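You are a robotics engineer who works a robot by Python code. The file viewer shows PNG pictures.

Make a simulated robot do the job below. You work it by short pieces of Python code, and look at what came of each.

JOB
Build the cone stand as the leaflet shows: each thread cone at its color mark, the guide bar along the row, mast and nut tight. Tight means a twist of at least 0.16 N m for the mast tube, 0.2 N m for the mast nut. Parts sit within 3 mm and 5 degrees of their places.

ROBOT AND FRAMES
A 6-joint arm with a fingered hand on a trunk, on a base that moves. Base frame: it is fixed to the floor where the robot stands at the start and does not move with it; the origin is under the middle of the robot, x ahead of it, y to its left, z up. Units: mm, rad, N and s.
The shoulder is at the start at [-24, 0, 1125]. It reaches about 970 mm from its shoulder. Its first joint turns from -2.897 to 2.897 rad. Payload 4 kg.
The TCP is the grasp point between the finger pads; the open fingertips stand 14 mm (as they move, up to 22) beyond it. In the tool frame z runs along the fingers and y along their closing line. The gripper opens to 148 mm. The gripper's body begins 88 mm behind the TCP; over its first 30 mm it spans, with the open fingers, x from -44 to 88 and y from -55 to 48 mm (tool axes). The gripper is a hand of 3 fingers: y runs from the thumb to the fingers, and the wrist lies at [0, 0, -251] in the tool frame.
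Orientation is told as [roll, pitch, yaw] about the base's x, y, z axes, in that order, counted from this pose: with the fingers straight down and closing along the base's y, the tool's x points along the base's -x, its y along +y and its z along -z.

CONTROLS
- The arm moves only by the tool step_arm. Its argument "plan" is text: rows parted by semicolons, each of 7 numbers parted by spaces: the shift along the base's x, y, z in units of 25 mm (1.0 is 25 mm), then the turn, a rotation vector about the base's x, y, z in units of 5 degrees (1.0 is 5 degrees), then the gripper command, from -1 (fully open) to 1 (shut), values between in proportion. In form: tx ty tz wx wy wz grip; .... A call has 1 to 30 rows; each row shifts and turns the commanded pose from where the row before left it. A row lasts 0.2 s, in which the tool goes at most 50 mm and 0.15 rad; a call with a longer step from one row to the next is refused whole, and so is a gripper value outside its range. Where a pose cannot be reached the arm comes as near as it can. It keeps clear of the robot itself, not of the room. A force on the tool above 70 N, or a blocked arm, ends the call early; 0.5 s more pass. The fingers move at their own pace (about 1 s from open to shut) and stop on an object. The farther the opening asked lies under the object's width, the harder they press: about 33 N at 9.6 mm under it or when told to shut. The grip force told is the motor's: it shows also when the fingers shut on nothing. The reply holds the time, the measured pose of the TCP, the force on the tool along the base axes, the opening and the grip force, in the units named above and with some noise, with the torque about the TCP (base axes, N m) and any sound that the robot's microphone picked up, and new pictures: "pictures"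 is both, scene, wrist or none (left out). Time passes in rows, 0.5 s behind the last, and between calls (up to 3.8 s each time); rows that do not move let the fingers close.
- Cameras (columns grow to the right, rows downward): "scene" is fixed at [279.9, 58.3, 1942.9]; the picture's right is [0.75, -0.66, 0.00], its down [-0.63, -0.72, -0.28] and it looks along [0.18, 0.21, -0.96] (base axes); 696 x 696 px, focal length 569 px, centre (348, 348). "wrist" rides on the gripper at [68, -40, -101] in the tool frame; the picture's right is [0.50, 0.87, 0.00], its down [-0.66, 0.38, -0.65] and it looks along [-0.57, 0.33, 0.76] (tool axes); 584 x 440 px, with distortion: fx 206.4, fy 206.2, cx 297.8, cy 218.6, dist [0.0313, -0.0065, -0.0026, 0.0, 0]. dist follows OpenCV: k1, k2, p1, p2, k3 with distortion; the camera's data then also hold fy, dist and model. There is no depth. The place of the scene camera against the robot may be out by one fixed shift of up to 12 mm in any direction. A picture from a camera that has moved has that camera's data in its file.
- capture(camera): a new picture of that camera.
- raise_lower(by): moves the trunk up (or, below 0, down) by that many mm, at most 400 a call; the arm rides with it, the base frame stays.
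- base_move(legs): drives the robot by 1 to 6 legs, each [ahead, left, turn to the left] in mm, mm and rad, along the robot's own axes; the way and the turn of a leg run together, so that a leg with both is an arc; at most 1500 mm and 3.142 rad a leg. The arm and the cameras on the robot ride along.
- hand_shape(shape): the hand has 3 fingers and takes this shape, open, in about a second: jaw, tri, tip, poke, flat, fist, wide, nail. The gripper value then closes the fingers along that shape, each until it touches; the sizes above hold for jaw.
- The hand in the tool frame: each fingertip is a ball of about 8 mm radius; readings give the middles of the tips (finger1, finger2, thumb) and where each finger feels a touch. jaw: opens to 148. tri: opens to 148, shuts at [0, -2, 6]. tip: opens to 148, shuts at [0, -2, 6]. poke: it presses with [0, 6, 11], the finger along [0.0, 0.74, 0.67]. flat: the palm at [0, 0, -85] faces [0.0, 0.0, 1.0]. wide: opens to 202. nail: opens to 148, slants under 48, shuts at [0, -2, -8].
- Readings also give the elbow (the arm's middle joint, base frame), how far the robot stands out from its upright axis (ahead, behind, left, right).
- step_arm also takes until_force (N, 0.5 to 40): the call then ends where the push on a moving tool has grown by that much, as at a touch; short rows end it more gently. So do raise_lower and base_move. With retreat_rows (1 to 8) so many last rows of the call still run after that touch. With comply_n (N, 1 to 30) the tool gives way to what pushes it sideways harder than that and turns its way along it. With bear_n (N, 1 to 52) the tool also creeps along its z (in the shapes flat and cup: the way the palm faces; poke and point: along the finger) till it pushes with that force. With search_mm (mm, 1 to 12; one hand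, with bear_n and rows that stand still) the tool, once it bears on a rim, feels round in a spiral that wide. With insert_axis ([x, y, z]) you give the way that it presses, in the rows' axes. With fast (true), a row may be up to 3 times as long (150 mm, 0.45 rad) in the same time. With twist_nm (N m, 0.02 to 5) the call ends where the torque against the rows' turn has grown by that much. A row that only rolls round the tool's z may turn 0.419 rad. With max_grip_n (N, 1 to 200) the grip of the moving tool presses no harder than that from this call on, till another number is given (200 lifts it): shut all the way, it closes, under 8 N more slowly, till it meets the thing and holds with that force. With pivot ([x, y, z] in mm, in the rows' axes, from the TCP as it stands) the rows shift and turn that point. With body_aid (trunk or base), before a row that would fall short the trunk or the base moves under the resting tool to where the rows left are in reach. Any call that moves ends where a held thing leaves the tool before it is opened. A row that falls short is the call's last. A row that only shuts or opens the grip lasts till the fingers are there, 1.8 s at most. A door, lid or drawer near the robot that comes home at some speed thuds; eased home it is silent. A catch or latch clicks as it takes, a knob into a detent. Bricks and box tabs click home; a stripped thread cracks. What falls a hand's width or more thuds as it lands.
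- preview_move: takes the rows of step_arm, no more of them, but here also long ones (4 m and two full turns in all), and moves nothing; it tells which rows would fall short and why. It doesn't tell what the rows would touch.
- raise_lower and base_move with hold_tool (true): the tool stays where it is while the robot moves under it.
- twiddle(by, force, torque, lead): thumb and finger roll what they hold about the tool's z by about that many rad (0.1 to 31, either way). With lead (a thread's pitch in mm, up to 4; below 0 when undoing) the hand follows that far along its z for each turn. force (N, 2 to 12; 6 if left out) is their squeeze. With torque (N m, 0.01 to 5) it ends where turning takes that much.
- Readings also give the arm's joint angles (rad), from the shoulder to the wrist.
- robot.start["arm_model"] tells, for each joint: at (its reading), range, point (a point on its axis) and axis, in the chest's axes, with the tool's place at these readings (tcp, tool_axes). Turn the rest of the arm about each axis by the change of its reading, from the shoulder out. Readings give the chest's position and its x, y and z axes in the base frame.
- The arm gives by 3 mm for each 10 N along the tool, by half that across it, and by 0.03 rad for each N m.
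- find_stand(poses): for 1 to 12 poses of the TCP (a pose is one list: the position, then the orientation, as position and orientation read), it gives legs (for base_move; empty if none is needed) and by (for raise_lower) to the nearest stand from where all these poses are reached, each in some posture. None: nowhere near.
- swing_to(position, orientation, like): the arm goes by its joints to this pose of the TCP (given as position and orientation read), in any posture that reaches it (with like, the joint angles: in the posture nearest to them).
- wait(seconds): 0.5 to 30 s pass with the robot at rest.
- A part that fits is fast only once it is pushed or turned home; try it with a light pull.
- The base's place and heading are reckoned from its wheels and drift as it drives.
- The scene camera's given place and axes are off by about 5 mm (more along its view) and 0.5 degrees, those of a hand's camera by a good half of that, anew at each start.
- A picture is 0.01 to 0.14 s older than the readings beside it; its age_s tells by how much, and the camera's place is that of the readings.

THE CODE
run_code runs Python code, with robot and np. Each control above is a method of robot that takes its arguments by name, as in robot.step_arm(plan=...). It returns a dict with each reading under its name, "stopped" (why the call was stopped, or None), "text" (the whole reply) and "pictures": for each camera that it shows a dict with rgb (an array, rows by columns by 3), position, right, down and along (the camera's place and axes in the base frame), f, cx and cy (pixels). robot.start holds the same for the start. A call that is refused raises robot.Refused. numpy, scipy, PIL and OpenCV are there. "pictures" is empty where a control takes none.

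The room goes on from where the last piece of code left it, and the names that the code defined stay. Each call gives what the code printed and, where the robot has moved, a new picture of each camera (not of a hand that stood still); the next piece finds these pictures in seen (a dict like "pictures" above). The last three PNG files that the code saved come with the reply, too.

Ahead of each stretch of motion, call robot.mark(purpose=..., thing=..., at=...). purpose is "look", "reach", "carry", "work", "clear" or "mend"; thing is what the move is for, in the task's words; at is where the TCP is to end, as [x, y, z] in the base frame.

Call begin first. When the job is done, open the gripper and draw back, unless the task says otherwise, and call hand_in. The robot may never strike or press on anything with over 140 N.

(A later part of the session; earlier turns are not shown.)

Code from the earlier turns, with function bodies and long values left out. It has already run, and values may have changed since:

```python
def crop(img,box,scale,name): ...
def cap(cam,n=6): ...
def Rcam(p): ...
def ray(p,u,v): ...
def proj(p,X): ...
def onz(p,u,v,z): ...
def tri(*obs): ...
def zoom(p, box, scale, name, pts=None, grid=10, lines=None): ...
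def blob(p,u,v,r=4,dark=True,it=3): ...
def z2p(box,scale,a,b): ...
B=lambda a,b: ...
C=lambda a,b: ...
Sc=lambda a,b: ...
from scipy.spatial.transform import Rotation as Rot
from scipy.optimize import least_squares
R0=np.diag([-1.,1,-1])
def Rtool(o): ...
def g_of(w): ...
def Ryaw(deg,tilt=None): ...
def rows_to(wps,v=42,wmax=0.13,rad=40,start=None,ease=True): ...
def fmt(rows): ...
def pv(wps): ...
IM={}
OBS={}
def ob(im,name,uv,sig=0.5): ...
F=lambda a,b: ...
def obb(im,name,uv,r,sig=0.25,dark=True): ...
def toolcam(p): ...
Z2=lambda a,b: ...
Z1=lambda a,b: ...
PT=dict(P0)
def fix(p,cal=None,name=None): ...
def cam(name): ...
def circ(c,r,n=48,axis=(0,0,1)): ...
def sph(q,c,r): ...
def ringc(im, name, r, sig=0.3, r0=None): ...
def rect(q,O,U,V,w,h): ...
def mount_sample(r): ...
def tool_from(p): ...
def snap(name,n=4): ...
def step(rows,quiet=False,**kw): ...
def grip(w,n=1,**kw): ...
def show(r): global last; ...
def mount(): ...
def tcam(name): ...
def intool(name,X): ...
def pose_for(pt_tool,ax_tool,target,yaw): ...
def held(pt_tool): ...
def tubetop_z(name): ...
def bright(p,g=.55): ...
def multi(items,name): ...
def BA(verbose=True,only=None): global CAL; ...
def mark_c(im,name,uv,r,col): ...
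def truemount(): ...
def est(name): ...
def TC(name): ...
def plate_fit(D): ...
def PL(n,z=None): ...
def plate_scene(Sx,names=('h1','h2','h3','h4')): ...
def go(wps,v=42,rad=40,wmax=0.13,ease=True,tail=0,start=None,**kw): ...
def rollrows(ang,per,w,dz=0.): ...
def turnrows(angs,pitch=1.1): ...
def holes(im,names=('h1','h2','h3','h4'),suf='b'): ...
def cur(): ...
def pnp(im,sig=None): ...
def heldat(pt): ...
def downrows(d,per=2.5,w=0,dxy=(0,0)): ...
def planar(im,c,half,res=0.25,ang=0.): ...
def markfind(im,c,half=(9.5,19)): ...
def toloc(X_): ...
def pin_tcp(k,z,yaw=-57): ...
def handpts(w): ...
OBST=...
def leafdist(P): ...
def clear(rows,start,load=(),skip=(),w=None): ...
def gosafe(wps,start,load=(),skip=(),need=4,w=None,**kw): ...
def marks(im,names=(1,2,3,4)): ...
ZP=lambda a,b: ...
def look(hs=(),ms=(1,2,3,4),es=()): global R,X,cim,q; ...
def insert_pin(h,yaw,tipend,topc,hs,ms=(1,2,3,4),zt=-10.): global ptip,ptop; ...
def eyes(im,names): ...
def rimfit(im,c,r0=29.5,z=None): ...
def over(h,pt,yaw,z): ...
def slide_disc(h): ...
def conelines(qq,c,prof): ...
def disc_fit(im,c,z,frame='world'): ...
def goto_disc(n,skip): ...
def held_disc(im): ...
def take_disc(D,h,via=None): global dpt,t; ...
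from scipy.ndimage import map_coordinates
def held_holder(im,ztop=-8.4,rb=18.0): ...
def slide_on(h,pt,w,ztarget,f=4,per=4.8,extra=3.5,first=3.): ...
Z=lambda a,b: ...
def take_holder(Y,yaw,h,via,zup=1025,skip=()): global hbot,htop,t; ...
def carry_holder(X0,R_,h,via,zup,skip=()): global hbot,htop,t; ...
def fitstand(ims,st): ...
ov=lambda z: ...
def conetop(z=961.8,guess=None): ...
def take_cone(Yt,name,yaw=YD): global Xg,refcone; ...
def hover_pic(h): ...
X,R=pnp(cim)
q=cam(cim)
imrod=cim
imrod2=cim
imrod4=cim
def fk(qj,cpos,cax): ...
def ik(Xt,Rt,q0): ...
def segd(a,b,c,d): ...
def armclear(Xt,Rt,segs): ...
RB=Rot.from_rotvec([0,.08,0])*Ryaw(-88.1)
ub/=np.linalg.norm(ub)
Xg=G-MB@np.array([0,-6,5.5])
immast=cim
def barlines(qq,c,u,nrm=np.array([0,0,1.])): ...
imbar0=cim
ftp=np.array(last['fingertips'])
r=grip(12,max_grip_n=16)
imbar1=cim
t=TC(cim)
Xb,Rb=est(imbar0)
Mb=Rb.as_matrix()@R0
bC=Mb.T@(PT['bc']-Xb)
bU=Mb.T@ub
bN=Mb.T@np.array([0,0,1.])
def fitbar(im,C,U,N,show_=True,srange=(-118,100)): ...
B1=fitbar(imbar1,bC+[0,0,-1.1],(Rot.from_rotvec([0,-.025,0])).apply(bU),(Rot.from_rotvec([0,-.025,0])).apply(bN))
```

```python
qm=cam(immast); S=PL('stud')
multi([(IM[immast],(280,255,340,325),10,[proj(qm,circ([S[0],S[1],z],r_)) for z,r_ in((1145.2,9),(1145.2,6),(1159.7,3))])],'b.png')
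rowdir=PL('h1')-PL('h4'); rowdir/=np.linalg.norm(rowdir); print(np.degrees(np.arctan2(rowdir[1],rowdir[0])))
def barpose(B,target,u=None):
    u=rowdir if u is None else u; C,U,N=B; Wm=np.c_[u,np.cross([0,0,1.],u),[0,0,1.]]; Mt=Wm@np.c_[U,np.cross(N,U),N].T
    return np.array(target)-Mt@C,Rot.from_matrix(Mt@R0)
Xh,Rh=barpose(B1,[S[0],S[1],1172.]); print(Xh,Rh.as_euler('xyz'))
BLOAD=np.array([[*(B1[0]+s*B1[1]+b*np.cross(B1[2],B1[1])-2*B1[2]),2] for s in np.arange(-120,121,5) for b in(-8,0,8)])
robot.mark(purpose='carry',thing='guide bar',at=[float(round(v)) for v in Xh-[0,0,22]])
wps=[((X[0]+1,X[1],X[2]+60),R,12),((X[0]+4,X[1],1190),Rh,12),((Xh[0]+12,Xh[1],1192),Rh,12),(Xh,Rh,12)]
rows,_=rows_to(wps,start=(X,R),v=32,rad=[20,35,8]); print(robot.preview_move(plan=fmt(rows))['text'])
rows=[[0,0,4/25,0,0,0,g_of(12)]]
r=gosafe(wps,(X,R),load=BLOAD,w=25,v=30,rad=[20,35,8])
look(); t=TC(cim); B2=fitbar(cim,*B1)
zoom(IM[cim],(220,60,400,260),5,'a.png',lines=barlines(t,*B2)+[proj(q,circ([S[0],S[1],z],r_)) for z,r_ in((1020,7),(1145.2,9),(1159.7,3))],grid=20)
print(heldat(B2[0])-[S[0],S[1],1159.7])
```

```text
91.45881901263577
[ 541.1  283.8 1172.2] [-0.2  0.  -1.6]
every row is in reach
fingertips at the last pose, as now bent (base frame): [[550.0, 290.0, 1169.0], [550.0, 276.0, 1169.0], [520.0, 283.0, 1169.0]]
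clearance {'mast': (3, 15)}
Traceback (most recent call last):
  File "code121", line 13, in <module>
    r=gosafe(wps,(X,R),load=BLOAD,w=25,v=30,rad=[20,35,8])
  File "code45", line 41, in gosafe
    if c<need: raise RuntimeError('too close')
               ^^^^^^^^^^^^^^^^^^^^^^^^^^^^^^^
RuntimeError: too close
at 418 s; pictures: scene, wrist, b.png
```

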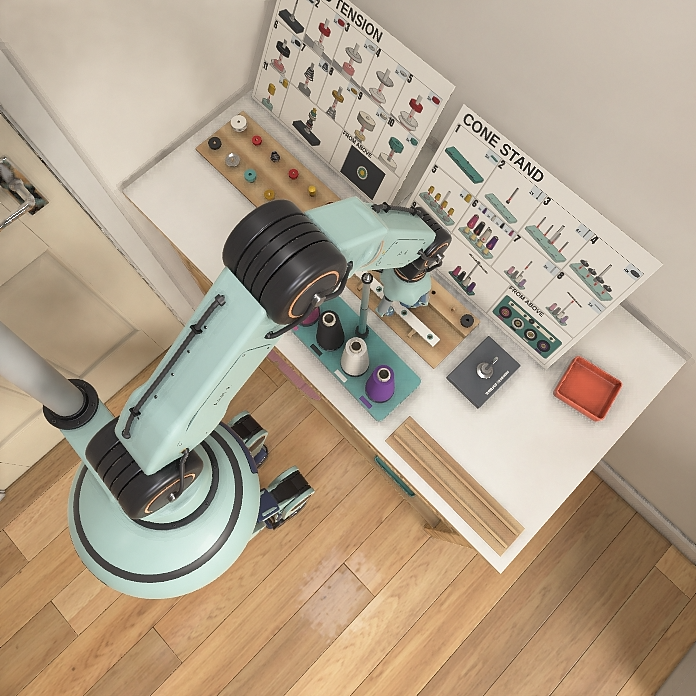

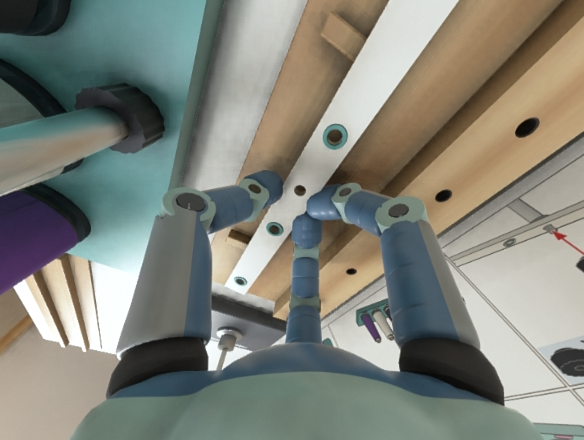

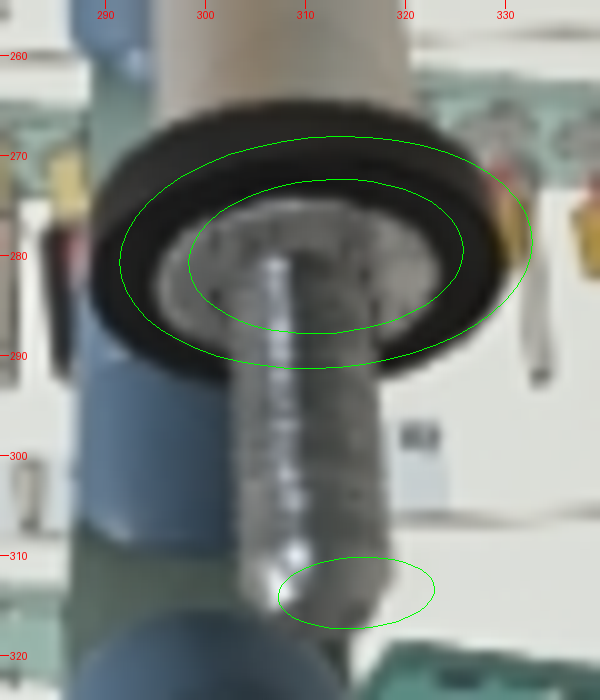

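```python
Sc=onz(qm,309.2,281.3,1145.2); St=onz(qm,310.6,314.5,1159.7); print(Sc,St)
OBST['mast']=(*S[:2],9,1145.2); OBST['stud']=(Sc[0],Sc[1],3,1160)
Xh,Rh=barpose(B1,[Sc[0],Sc[1],1172.])
wps=[((X[0]+1,X[1],X[2]+60),R,12),((X[0]+4,X[1],1190),Rh,12),((Xh[0]+12,Xh[1],1192),Rh,12),(Xh,Rh,12)]
r=gosafe(wps,(X,R),load=BLOAD,w=25,v=30,rad=[20,35,8])
look(); t=TC(cim); B2=fitbar(cim,*B1)
zoom(IM[cim],(220,60,400,260),5,'a.png',lines=barlines(t,*B2)+[proj(q,circ([S[0],S[1],1020],7))]+[proj(q,circ([Sc[0],Sc[1],z],r_)) for z,r_ in((1145.2,9),(1159.7,3))],grid=20)
print(heldat(B2[0])-[Sc[0],Sc[1],1159.7])
```

```text
[ 535.   293.1 1145.2] [ 534.9  292.7 1159.7]
clearance {'mast': (14, 15), 'stud': (7, 15)}
t 421.2 pos [540.6, 281.1, 1171.2] ori [-0.175, 0.011, -1.563] F [-0.6, 1.3, -0.7] T [0.01, 0.01, -0.02] w 24.7 ff 15.6 stopped: None
  extra: {'touch': [[4.9, 5.5, 2.5], [-4.6, 5.1, 2.2], [-0.4, -16.4, 5.1]]}
w94 tcp [539.78, 280.09, 1172.86] [-0.1734, 0.0109, -1.5603]
  m3 [0.45, -1.65]  m4 [0.87, -0.64]
w94 corr [-0.4  0.9  0.1  0.6  0.4 -0.3] res 0.8 tcp [540.02, 281.6, 1172.7] [-0.1738, 0.0115, -1.5606]
w94 bar C [10.64, -6.44, 1.74] U [1.0, -0.004, 0.027] N [0.026, -0.187, -0.982] 121 rms 0.22 [-0.04, 0.14, 0.03, 2.07]
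[-1.7 -1.  12.5]
at 421 s; pictures: scene, wrist, a.png
```

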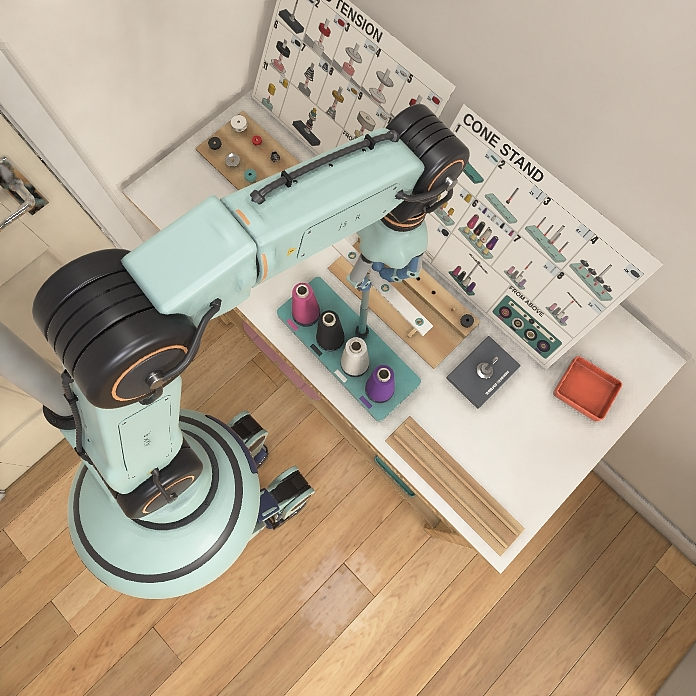

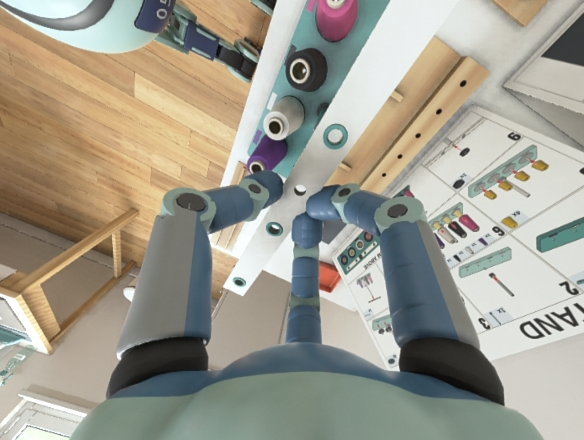

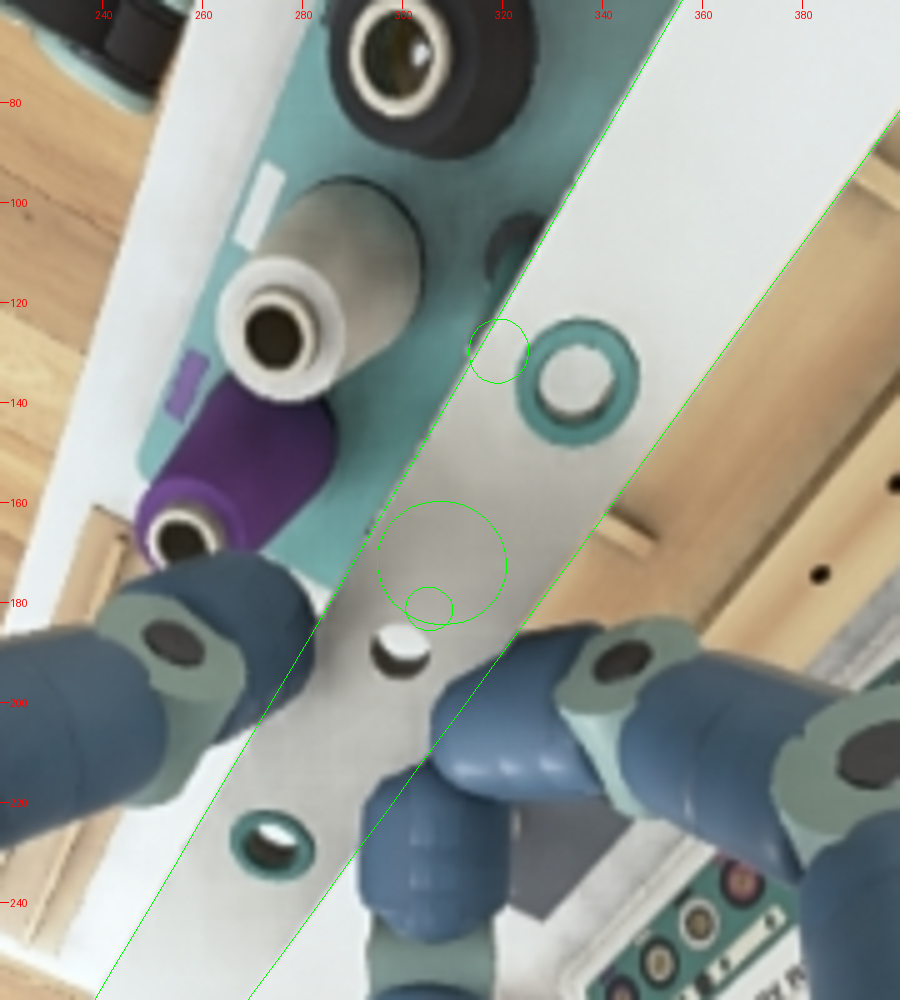

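```python
PT['r4']=np.array([699.0,263.3,869.8]); PT['r0']=2*PT['r3']-PT['r2']
for n in('r1','r2','r3','r0','r4'):
    uv=proj(q,PT[n]); b=blob(IM[cim],*uv,r=3.5); print(n,uv,b-uv)
    if n in('r1','r2','r3') and np.linalg.norm(b-uv)<2: ob(cim,n,b,.3)
X,R=pnp(cim); q=cam(cim); print(heldat(B2[0])-[Sc[0],Sc[1],1159.7])
ps2=cap('scene',12); qs=fix(ps2)
pts=[heldat(B2[0]+s*B2[1]) for s in(-105,-35,0,35,105)]
multi([(ps2,(335,235,435,340),7,[proj(qs,circ(p,6 if i!=2 else 3.4)) for i,p in enumerate(pts)]),(seen_prev if 'seen_prev' in globals() else ps2,(335,235,400,340),7,None)],'a.png')
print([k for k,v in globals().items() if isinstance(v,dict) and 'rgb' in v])
```

```text
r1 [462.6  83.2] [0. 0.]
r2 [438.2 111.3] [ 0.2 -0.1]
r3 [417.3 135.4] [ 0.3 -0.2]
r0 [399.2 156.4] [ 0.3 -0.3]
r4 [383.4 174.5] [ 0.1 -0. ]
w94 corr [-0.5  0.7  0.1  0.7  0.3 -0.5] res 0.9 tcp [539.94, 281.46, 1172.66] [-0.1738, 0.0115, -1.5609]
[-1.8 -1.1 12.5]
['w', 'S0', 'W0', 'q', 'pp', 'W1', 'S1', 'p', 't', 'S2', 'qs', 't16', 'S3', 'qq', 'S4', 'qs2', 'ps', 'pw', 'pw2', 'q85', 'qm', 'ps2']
at 421 s; pictures: a.png
```

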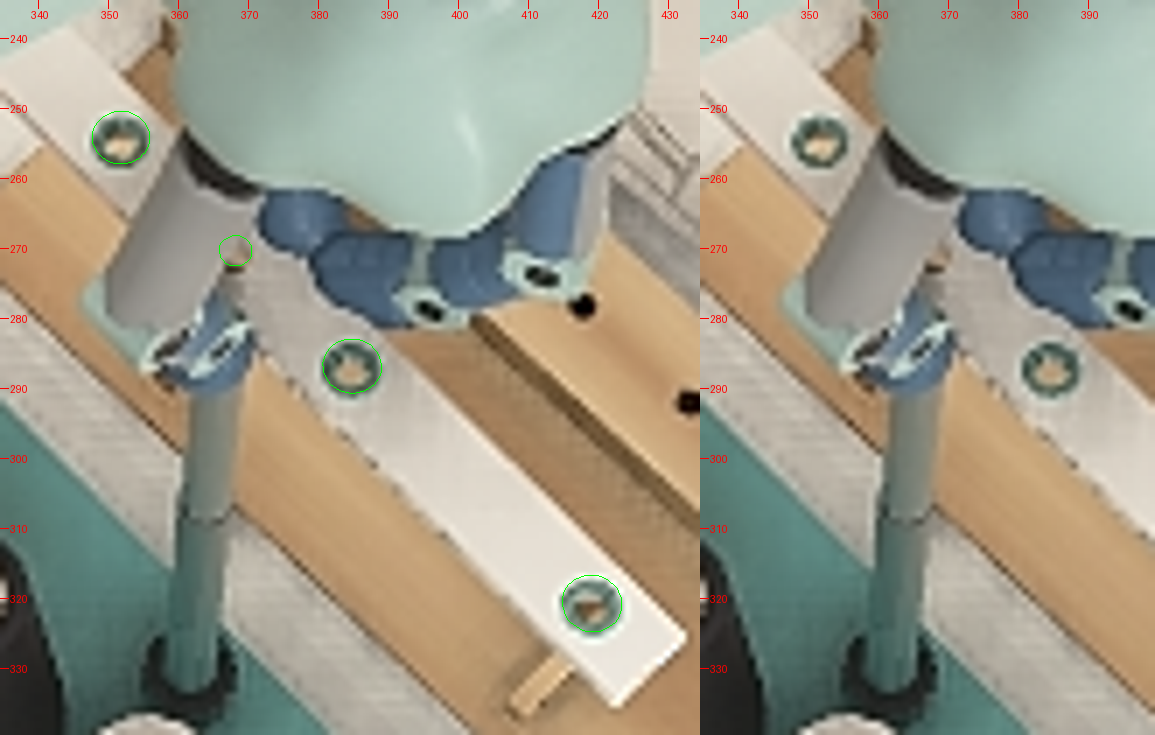

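```python
g=ps2['rgb'].astype(float)
for z in (1095,1085,1060,1040,1000,960):
    c=np.r_[S[:2]+(Sc[:2]-S[:2])*max(z-1020,0)/125,z]; uv=proj(qs,c); v=int(round(uv[1])); row=g[v,352:378]; d=np.linalg.norm(np.gradient(row,axis=0),axis=1); us=np.arange(352,378)
    e=[]
    for sg in(-1,1):
        m=np.abs(us-(uv[0]+sg*3.8))<2; e.append((d[m]**2*us[m]).sum()/(d[m]**2).sum())
    print(z,uv,np.round(np.mean(e)-uv[0],2),np.round(e[1]-e[0],1))
```

```text
1095 [366.2 289.2] 0.05 6.1
1085 [365.9 291.5] -0.48 7.3
1060 [365.2 297.2] -0.23 7.0
1040 [364.7 301.6] -0.48 7.2
1000 [363.8 309.8] -0.55 7.3
960 [363.  317.4] -0.32 7.6
at 421 s; pictures: none, as the robot has not moved
```

```python
Xh,Rh=barpose(B2,[Sc[0]-.15,Sc[1]+.15,1169.]); d=Xh-X; w_=np.degrees((Rh*R.inv()).as_rotvec())/5; print(d,w_*5)
rows=[list(d/50)+list(w_/2)+[g_of(12)]]*2+downrows(23,2.0,12)
r=step(rows,until_force=2.5); print(r['fingertips'])
def rack(im):
    qq=cam(im)
    for n in('r1','r2','r3'):
        uv=proj(qq,PT[n])
        if 10<uv[0]<574 and 10<uv[1]<430:
            b=blob(IM[im],*uv,r=max(3.5,np.linalg.norm(proj(qq,circ(PT[n],3.8))-uv,axis=1).max()+1.5))
            if np.linalg.norm(b-uv)<2.5: ob(im,n,b,.3)
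look(); rack(cim); X,R=pnp(cim); q=cam(cim); t=TC(cim); B3=fitbar(cim,*B2)
zoom(IM[cim],(260,130,360,230),8,'a.png',lines=[proj(q,circ([Sc[0],Sc[1],z],r_)) for z,r_ in((1159.7,3),)],grid=20)
print(heldat(B3[0])-[Sc[0],Sc[1],1145.2])
```

```text
[ 1.7  1.3 -3.4] [0.8 0.8 0.4]
t 422.9 pos [543.1, 283.9, 1166.1] ori [-0.186, 0.02, -1.562] F [0.4, 0.6, 1.5] T [0.03, 0.01, 0.0] w 25.1 ff 16.0 stopped: stopped in row 6: the force on the tool changed by as much as was asked; the commanded pose now lies on the row's line, as far along as the tool got
  extra: {'touch': [[4.5, 4.9, 1.1], [-4.4, 5.5, 2.6], [0.0, -16.3, 4.4]], 'stopped in row 6': "the force on the tool changed by as much as was asked; the commanded pose now lies on the row's line, as far along as the tool got"}
[[6.2, 9.7, -0.5], [-7.1, 9.1, 0.7], [-0.1, -20.5, 5.8]]
w95 tcp [542.75, 282.88, 1166.5] [-0.1855, 0.0215, -1.5623]
  m3 [0.92, 0.34]  m4 [1.29, 0.67]
w95 corr [-0.7 -0.2  0.2 -0.3  0.6 -0.2] res 0.6 tcp [542.72, 283.21, 1166.54] [-0.1861, 0.0212, -1.5626]
w95 corr [-0.8 -0.2  0.  -0.3  0.8  0.3] res 0.5 tcp [542.57, 283.2, 1166.31] [-0.1863, 0.0212, -1.5621]
w95 bar C [10.44, -6.7, 0.79] U [0.999, -0.01, -0.032] N [-0.033, -0.185, -0.982] 121 rms 0.21 [0.08, 0.19, 0.1, 2.09]
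[ 0.7  0.4 21.8]
at 423 s; pictures: scene, wrist, a.png
```

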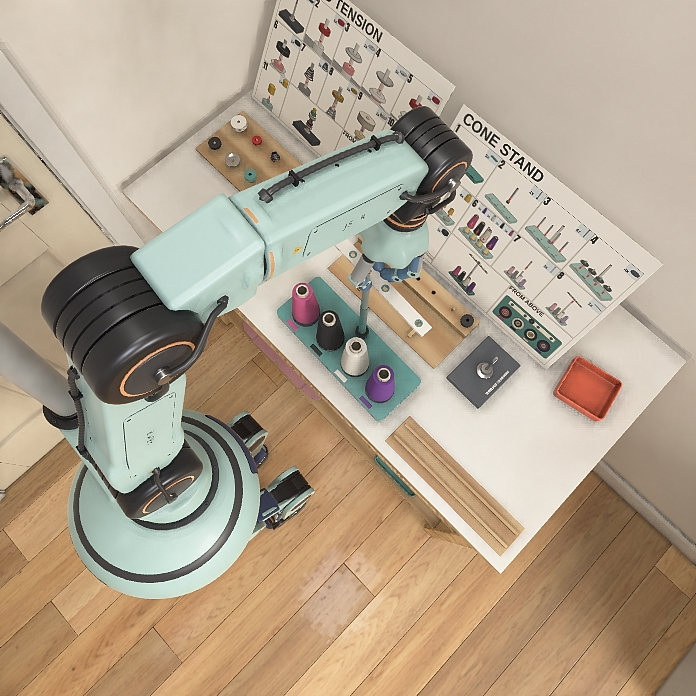

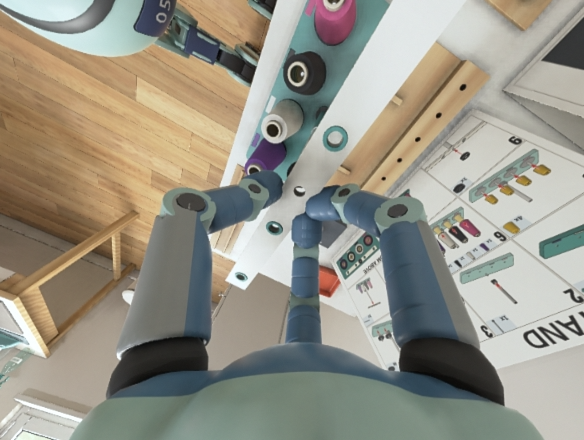

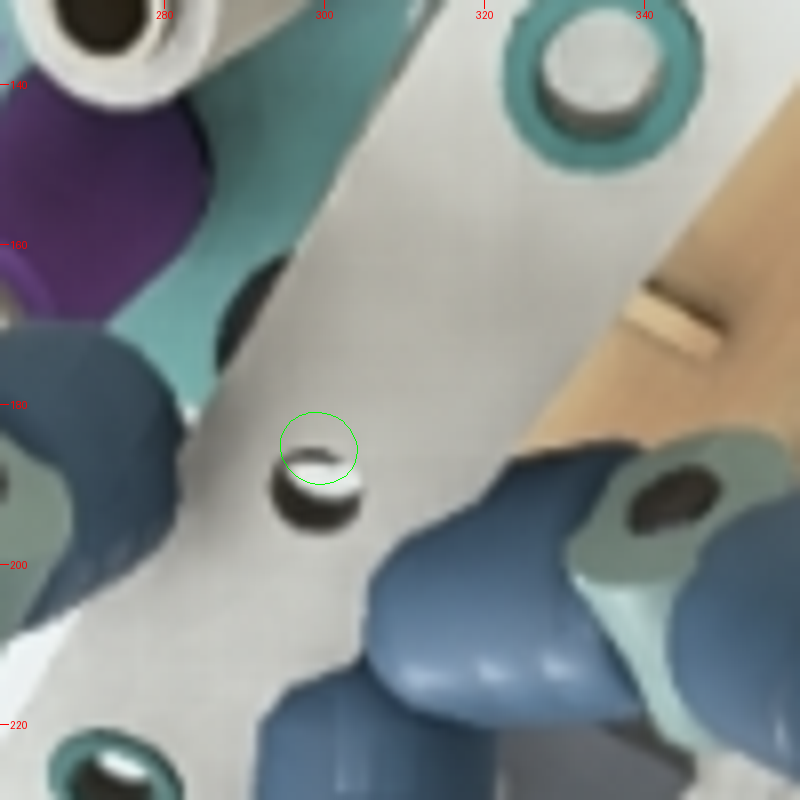

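```python
pw=cap('wrist',16); pz=dict(IM[cim]); pz['rgb']=pw['rgb']
L=[proj(q,circ([Sc[0],Sc[1],z],r_)) for z,r_ in((1145.2,9),(1142,9))]
multi([(pz,(280,155,320,200),14,None),(pz,(280,155,320,200),14,L+[proj(t,circ(B3[0],3.45,axis=B3[2])),proj(t,circ(B3[0]-4*B3[2],3.45,axis=B3[2]))])],'a.png')
zoom(pz,(290,181,308,199),50,'b.png',grid=2)
```

```text
at 423 s; pictures: a.png, b.png
```

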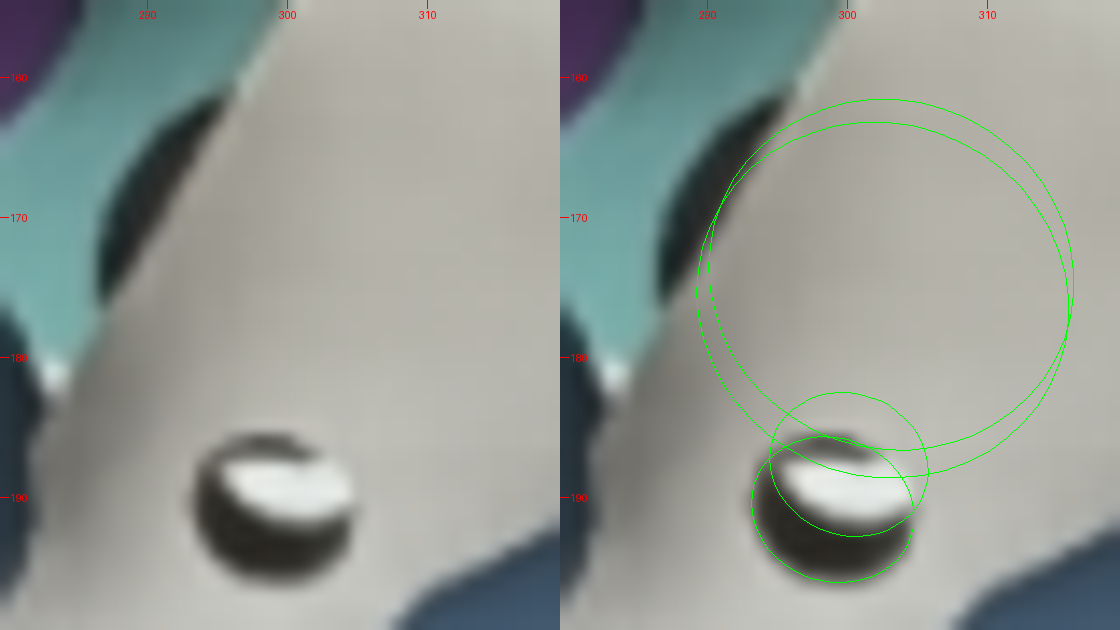

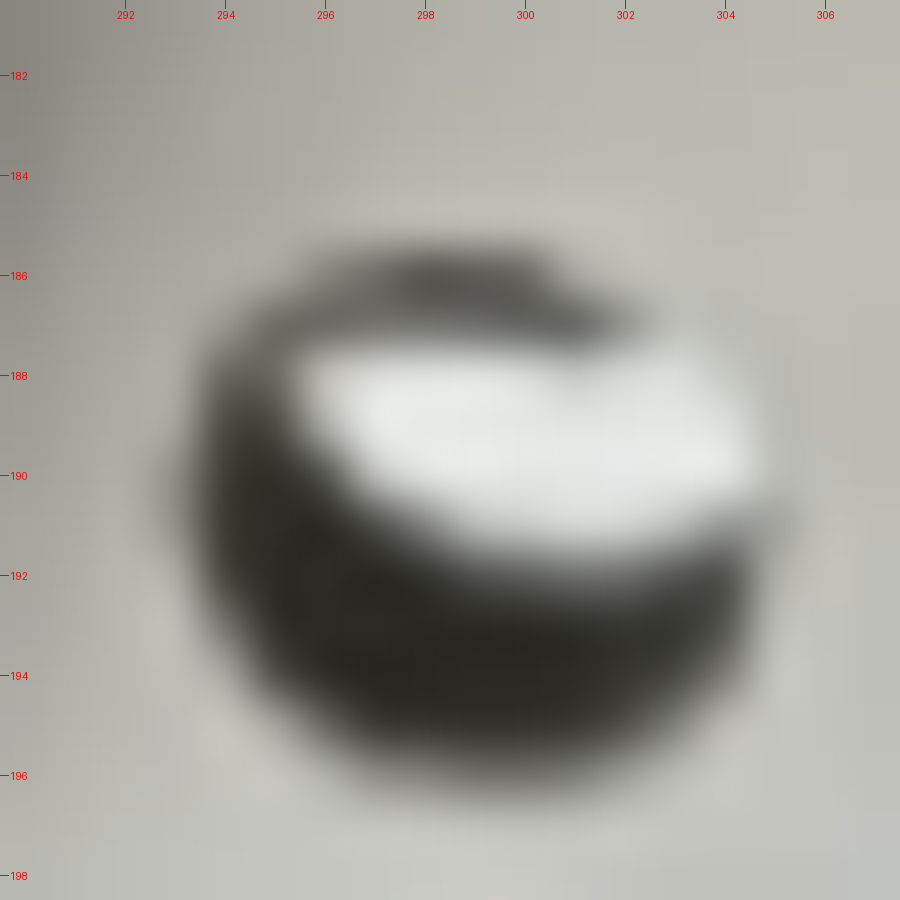

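```python
from scipy.spatial import ConvexHull
def hullpts(qq,c,r_,th):
    P=np.vstack([proj(qq,circ(c,r_,72)),proj(qq,circ(np.array(c)-[0,0,th],r_,72))]); H=ConvexHull(P); return H
def sdist(H,uv): return (uv@H.equations[:,:2].T+H.equations[:,2]).max(1)
def edgepts(rgb,c0,angs,r0,r1):
    g=rgb.astype(np.float32).max(2); out=[]
    for a in np.radians(angs):
        rr=np.linspace(r0,r1,int((r1-r0)*10)); uv=np.array(c0)+rr[:,None]*[np.cos(a),np.sin(a)]; v=map_coordinates(g,[uv[:,1],uv[:,0]],order=1)
        k0=np.argmin(v); 
        if v[k0]>70: continue
        hi=v[k0:].max(); 
        if hi<105: continue
        k=k0+np.argmax(np.gradient(v)[k0:]); out.append(uv[k])
    return np.array(out)
Ed={imrod:edgepts(IM[imrod]['rgb'],(298.5,170),list(range(-140,50,8)),8,14),
    imrod2:edgepts(IM[imrod2]['rgb'],(306,275),list(range(-180,50,8)),9,25),
    immast:edgepts(IM[immast]['rgb'],(309,278),list(range(-220,-25,8))+list(range(10,50,8)),9,25),
    cim:edgepts(pw['rgb'],(300,174),list(range(-186,-108,5)),11.3,17)}
def res(x):
    A=x[0:3];Bc=x[3:6];r_,th=x[6:8]
    return np.concatenate([sdist(hullpts(cam(im),A if im in(imrod,imrod2) else Bc,r_,th),e) for im,e in Ed.items()])
s=least_squares(res,[698.6,263.3,995,534,293,1145.5,9,3],loss='soft_l1',f_scale=.3); print(np.round(s.x,2).tolist(),s.fun.std(),[len(e) for e in Ed.values()])
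it=[]
for im,bx in zip(Ed,[(280,152,320,192),(281,252,331,302),(284,255,334,305),(280,155,320,195)]):
    H=hullpts(cam(im),s.x[:3] if im in(imrod,imrod2) else s.x[3:6],*s.x[6:8]); it.append((IM[im],bx,320/(bx[2]-bx[0]),[H.points[np.r_[H.vertices,H.vertices[0]]]]+[[e-.15,e+.15] for e in Ed[im]]))
multi(it,'a.png')
```

```text
[699.09, 263.23, 995.35, 532.86, 292.88, 1147.24, 8.9, 2.89] 0.8879412643533093 [24, 29, 30, 14]
at 423 s; pictures: a.png
```

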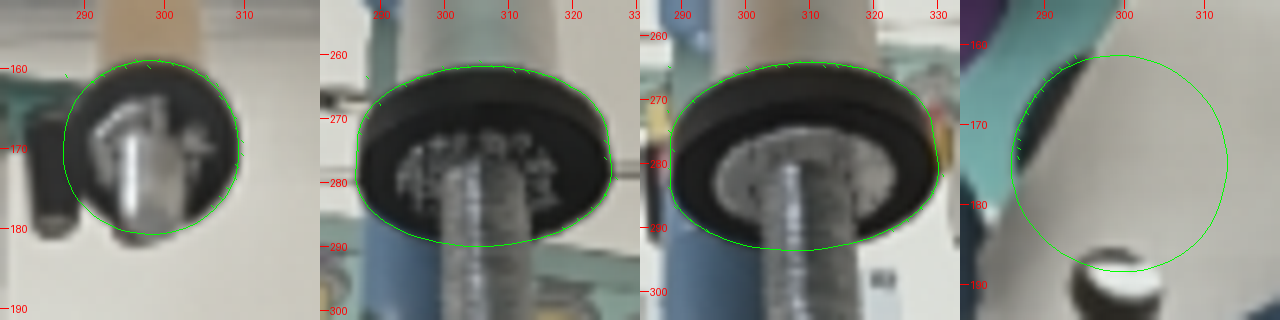

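```python
robot.mark(purpose='mend',thing='guide bar',at=[540,284,1152])
g12=g_of(12)
rows=[[-.8/25,.2/25,1.8/25,0,0,0,g12],[-1.5/25,.3/25,0,0,0,0,g12]]+downrows(21,2.0,12)
r=step(rows,until_force=2.5); print(r['fingertips'])
look(); rack(cim); X,R=pnp(cim); q=cam(cim); t=TC(cim); B3=fitbar(cim,*B2)
zoom(IM[cim],(260,130,360,230),8,'a.png',grid=20)
print(heldat(B3[0]), R.as_matrix()@R0@B3[1], R.as_matrix()@R0@B3[2])
```

```text
t 425.7 pos [541.8, 283.6, 1150.6] ori [-0.186, 0.02, -1.562] F [0.7, -0.1, 0.4] T [0.03, 0.0, -0.01] w 25.1 ff 16.0 stopped: stopped in row 12: the force on the tool changed by as much as was asked; the commanded pose now lies on the row's line, as far along as the tool got
  extra: {'touch': [[3.8, 5.0, 0.3], [-4.7, 5.0, 1.1], [0.1, -15.8, 4.5]], 'stopped in row 12': "the force on the tool changed by as much as was asked; the commanded pose now lies on the row's line, as far along as the tool got"}
[[6.2, 9.7, -0.5], [-6.8, 9.2, 0.5], [-0.1, -20.5, 5.8]]
w96 tcp [540.77, 284.18, 1152.43] [-0.186, 0.021, -1.5597]
  m3 [0.86, 0.56]
w96 corr [-0.5 -0.3  0.2 -0.3  0.5 -0.1] res 0.3 tcp [540.92, 284.44, 1152.4] [-0.1865, 0.0207, -1.5597]
w96 corr [-0.5 -0.8  0.1 -0.5  0.3 -1.5] res 0.8 tcp [540.89, 283.92, 1152.33] [-0.1863, 0.0204, -1.5612]
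w96 bar C [10.42, -6.52, 1.73] U [1.0, -0.002, 0.016] N [0.016, -0.205, -0.979] 107 rms 0.21 [0.02, 0.24, 0.07, 2.02]
[ 534.1  294.3 1152.1] [-0.  1.  0.] [-0. -0.  1.]
at 426 s; pictures: scene, wrist, a.png
```

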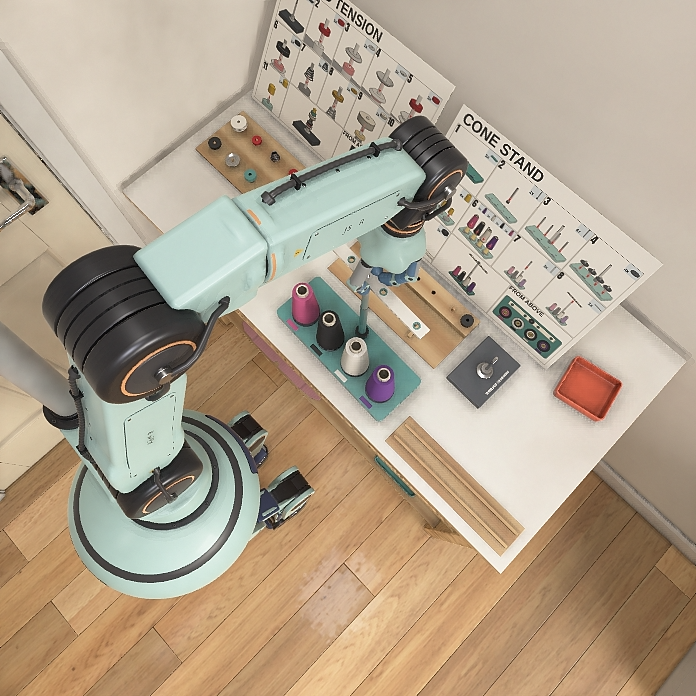

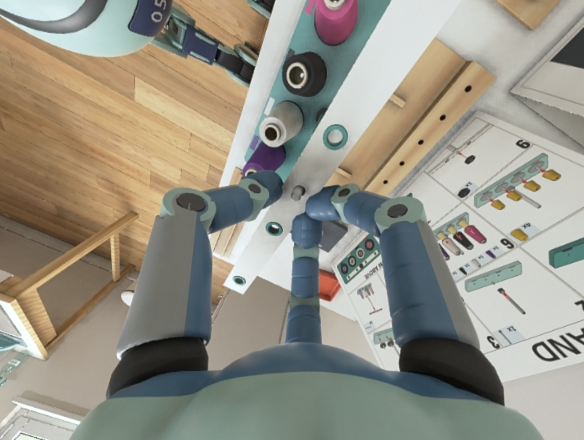

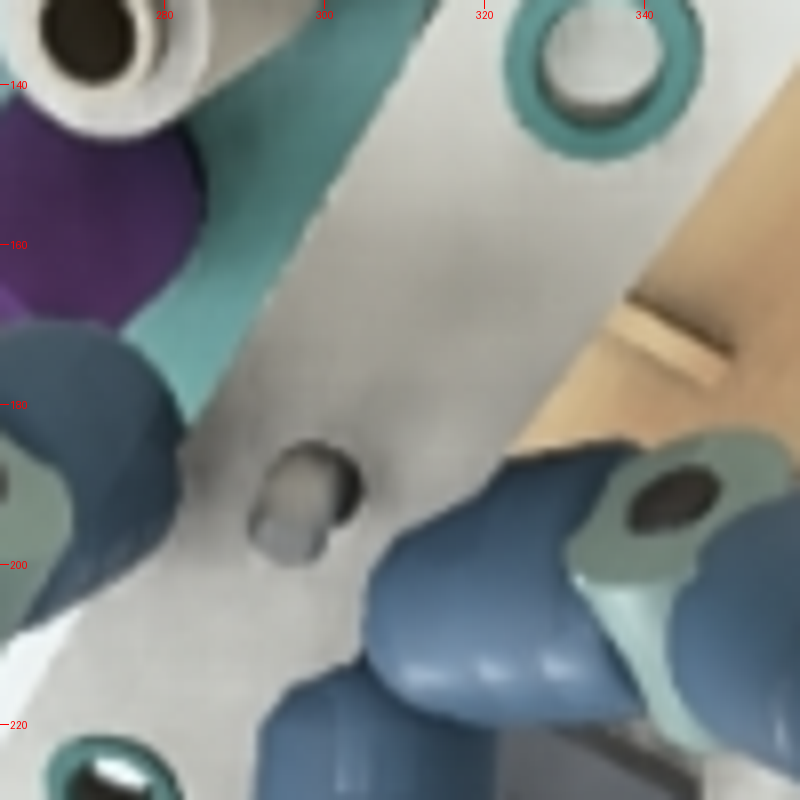

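```python
u=R.as_matrix()@R0@B3[1]; print(np.degrees(np.arctan2(u[1],u[0])),np.round(R.as_matrix()@R0@B3[2],3).tolist())
# nut geometry from earlier views
it=[]
for im in (imrod,imrod2,imrod4):
    qq=cam(im); uv=proj(qq,PT['nut']); bx=(uv[0]-28,uv[1]-28,uv[0]+28,uv[1]+28)
    it.append((IM[im],bx,7,[proj(qq,circ([*PT['nut'][:2],z],r_)) for z,r_ in((883.3,13),(883.3,3),(869.8,13))]))
multi(it,'a.png')
zoom(IM['w91'],(480,160,584,330),6,'b.png',grid=None)
```

```text
90.83066788736176 [-0.02, -0.005, 1.0]
at 426 s; pictures: a.png, b.png
```

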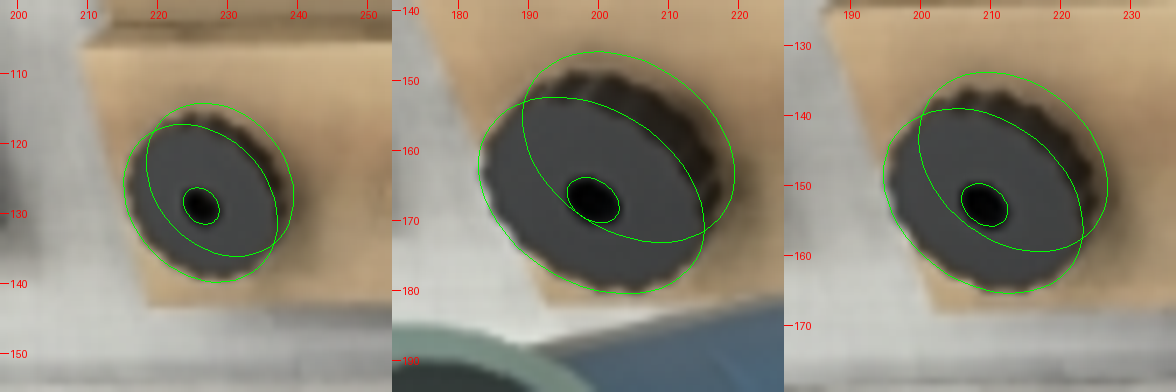

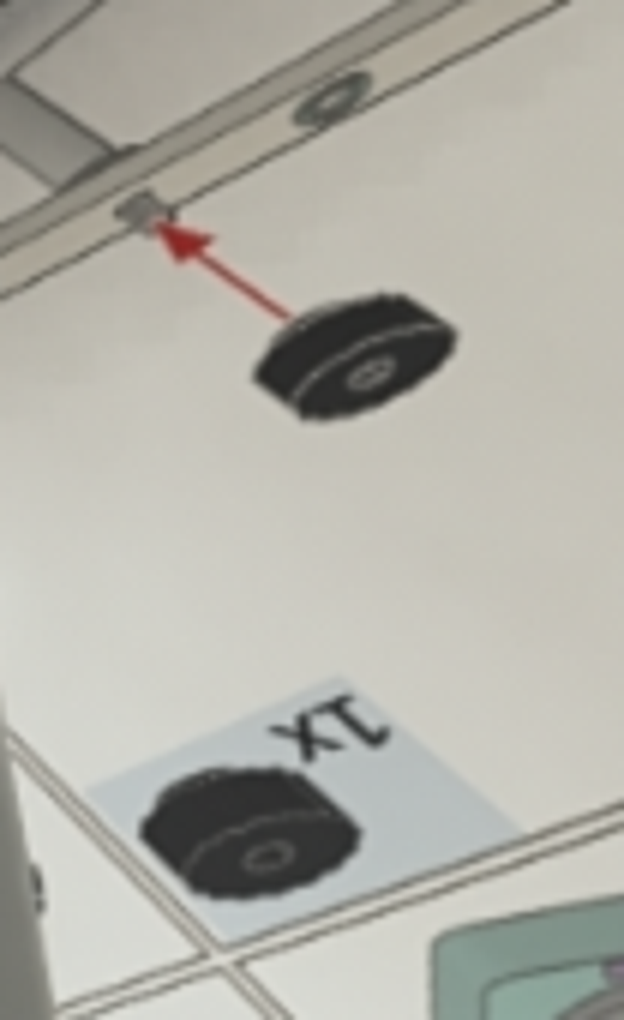

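```python
robot.mark(purpose='carry',thing='guide bar',at=[541,284,1152])
pvt=(R.as_matrix()@R0@B3[0]).tolist()
r=step([[0,0,0,0,0,1.7/5,g12]],pivot=pvt)
robot.mark(purpose='clear',thing='guide bar',at=[545,283,1195])
r=grip(48)
look(); t=TC(cim); B4=fitbar(cim,*B3); u=R.as_matrix()@R0@B4[1]; print(np.degrees(np.arctan2(u[1],u[0])),np.round(R.as_matrix()@R0@B4[2],3).tolist(),heldat(B4[0]))
zoom(IM[cim],(240,110,380,250),6,'a.png',grid=20)
```

```text
t 426.4 pos [541.5, 283.8, 1150.7] ori [-0.19, 0.025, -1.529] F [0.0, -0.4, 0.0] T [0.02, -0.01, 0.02] w 25.1 ff 16.1 stopped: None
  extra: {'touch': [[4.3, 4.9, 1.0], [-5.5, 4.5, 0.8], [-0.2, -15.7, 4.8]]}
t 427.6 pos [541.6, 283.8, 1150.7] ori [-0.19, 0.025, -1.529] F [-0.5, -1.0, 0.3] T [-0.02, -0.03, -0.01] w 49.8 ff 0.1 stopped: None
  extra: {'mean force': [-0.29, 0.11, -0.11]}
w97 tcp [539.76, 283.26, 1153.09] [-0.1901, 0.0233, -1.5301]
  m3 [-0.07, -0.76]
w97 corr [ 0.   0.4 -0.1  0.4 -0.  -0.1] res 0.2 tcp [540.48, 284.35, 1152.76] [-0.1901, 0.0237, -1.5302]
w97 bar C [10.7, -6.83, 0.79] U [1.0, 0.003, 0.006] N [0.007, -0.208, -0.978] 117 rms 0.2 [-0.05, 0.3, 0.0, 2.03]
92.19415360226333 [-0.019, -0.018, 1.0] [ 533.2  294.7 1153.5]
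at 428 s; pictures: scene, wrist, a.png
```

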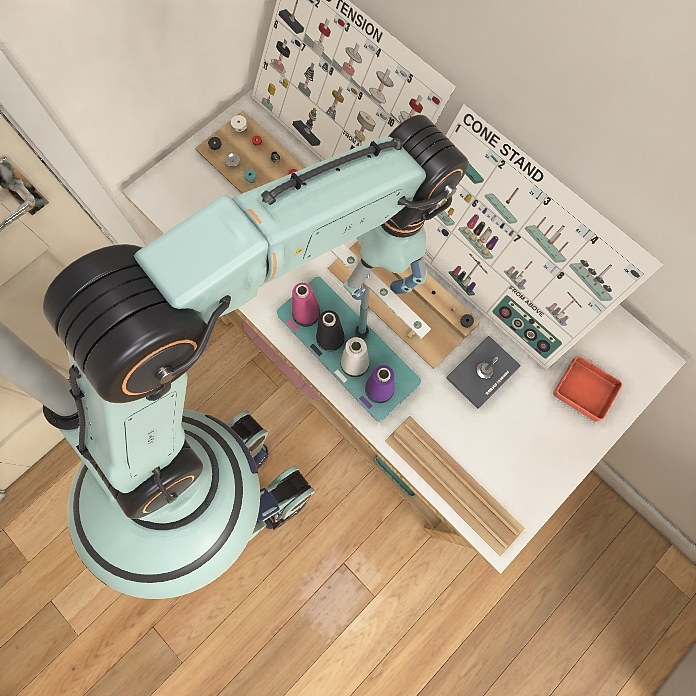

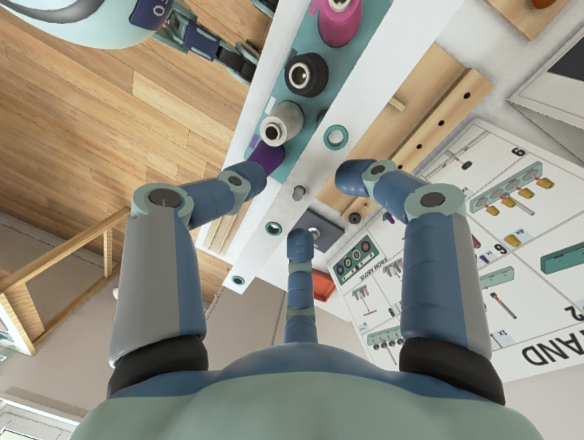

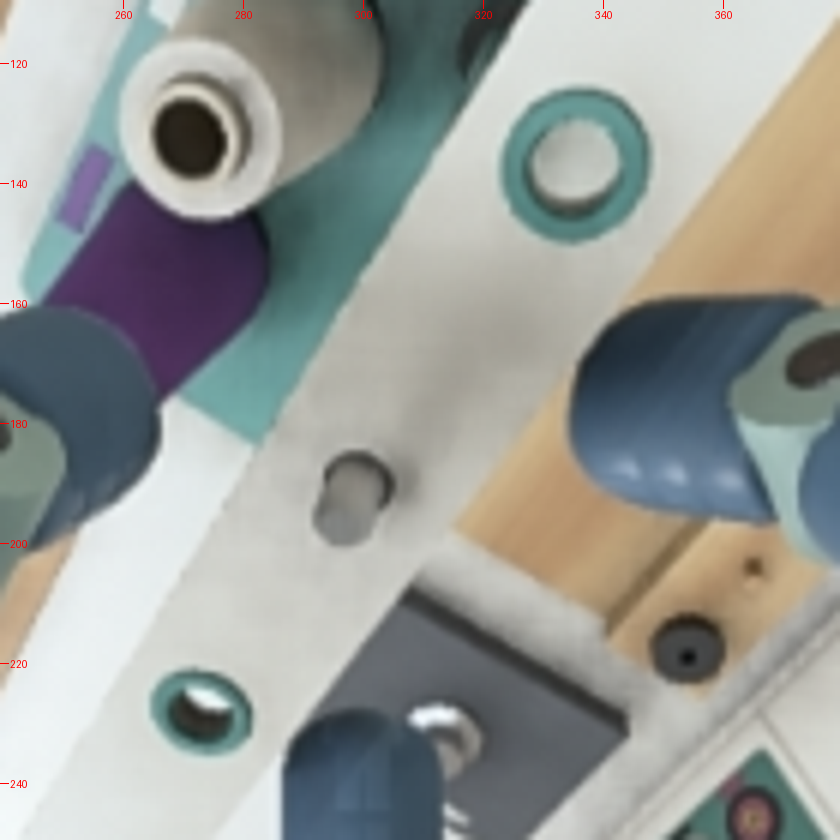

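```python
imbar5=cim; Cb=heldat(B4[0]); 
for h in (6,7,8,9,10): print(h,proj(q,Cb+[0,0,h]),end='; ')
print()
BAR=(Cb-122*u,Cb+122*u); MAST=(PL('stud',870.),PL('stud',1163.))
for k in list(OBST):
    if k.startswith('bar'): del OBST[k]
N0=np.array([703.6,175.6]); RN=Ryaw(-88.5); MN=RN.as_matrix()@R0
Xg=np.r_[N0-(MN@np.array([0,1.0,0]))[:2],887.0]
print(armclear(Xg,RN,[MAST,BAR]))
robot.mark(purpose='reach',thing='mast nut',at=[703,176,887])
OBST['stud']=(*Cb[:2],3,1163); OBST['mast']=(*Cb[:2],9,1147)
wps=[((X[0]+2,X[1],1200),R,48),((660,215,1198),RN,44),((Xg[0],Xg[1],1060),RN,44),(Xg+[0,0,35],RN,44)]
rows,_=rows_to(wps,start=(X,R),v=36,rad=[16,45,50])
Xi,Ri=X.copy(),R
for k,rw in enumerate(rows):
    Xi=Xi+np.array(rw[:3])*25; Ri=Rot.from_rotvec(np.radians(np.array(rw[3:6])*5))*Ri
    H=handpts(48); P=H[:,:3]@(Ri.as_matrix()@R0).T+Xi; sB=np.linspace(*BAR,80); dd=(np.linalg.norm(P[:,None]-sB[None],axis=2).min(1)-H[:,3]-10).min()
    print(k,Xi,armclear(Xi,Ri,[BAR])[2],round(dd))
```

```text
6 [297.4 195.3]; 7 [297.1 196.1]; 8 [296.9 196.9]; 9 [296.6 197.8]; 10 [296.3 198.7]; 
([0.22, 0.73, 0.0, 1.44, 0.04, 0.84, -0.26], np.float64(0.0), [(133, 206), (102, 165)])
0 [ 541.1  284.3 1166.5] [(265, 109)] 4
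1 [ 544.1  283.2 1193.6] [(292, 137)] 23
2 [ 572.1  266.9 1199.5] [(303, 150)] 28
3 [ 601.7  249.4 1199. ] [(307, 160)] 39
4 [ 631.3  231.9 1197.7] [(308, 172)] 58
5 [ 657.5  215.  1184.1] [(297, 176)] 68
6 [ 672.9  203.1 1156.2] [(277, 168)] 68
7 [ 682.7  194.  1124.4] [(254, 161)] 65
8 [ 692.2  185.2 1092.6] [(231, 159)] 74
9 [ 699.   178.9 1059.4] [(208, 161)] 91
10 [ 702.3  175.9 1025.3] [(185, 164)] 94
11 [702.6 175.6 990.9] [(162, 165)] 101
12 [702.6 175.6 956.4] [(141, 165)] 107
13 [702.6 175.6 933.5] [(127, 165)] 109
14 [702.6 175.6 922. ] [(121, 165)] 112
at 428 s; pictures: none, as the robot has not moved
```

```python
r=gosafe(wps,(X,R),v=34,rad=[16,45,50],skip=('stud','mast'))
look(ms=()); rack(cim); 
if any(k[0]==cim for k in OBS): X,R=pnp(cim); q=cam(cim)
uv=blob(IM[cim],*proj(q,PT['nut']),r=7); Nn=onz(q,*uv,883.3); print(X,Nn)
zoom(IM[cim],(240,110,380,250),6,'a.png',lines=[proj(q,circ([*Nn[:2],z],r_)) for z,r_ in((883.3,13),(883.3,3),(874.3,13))],grid=20)
```

```text
clearance {}
t 431.2 pos [703.1, 174.5, 920.6] ori [-0.001, 0.0, -1.538] F [-0.6, -0.7, 0.1] T [-0.02, -0.02, 0.06] w 44.9 ff 0.0 stopped: None
w98 tcp [702.14, 174.86, 922.17] [-0.001, -0.0001, -1.5392]
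[702.8 175.5 922. ] [704.4 175.3 883.3]
at 431 s; pictures: scene, wrist, a.png
```

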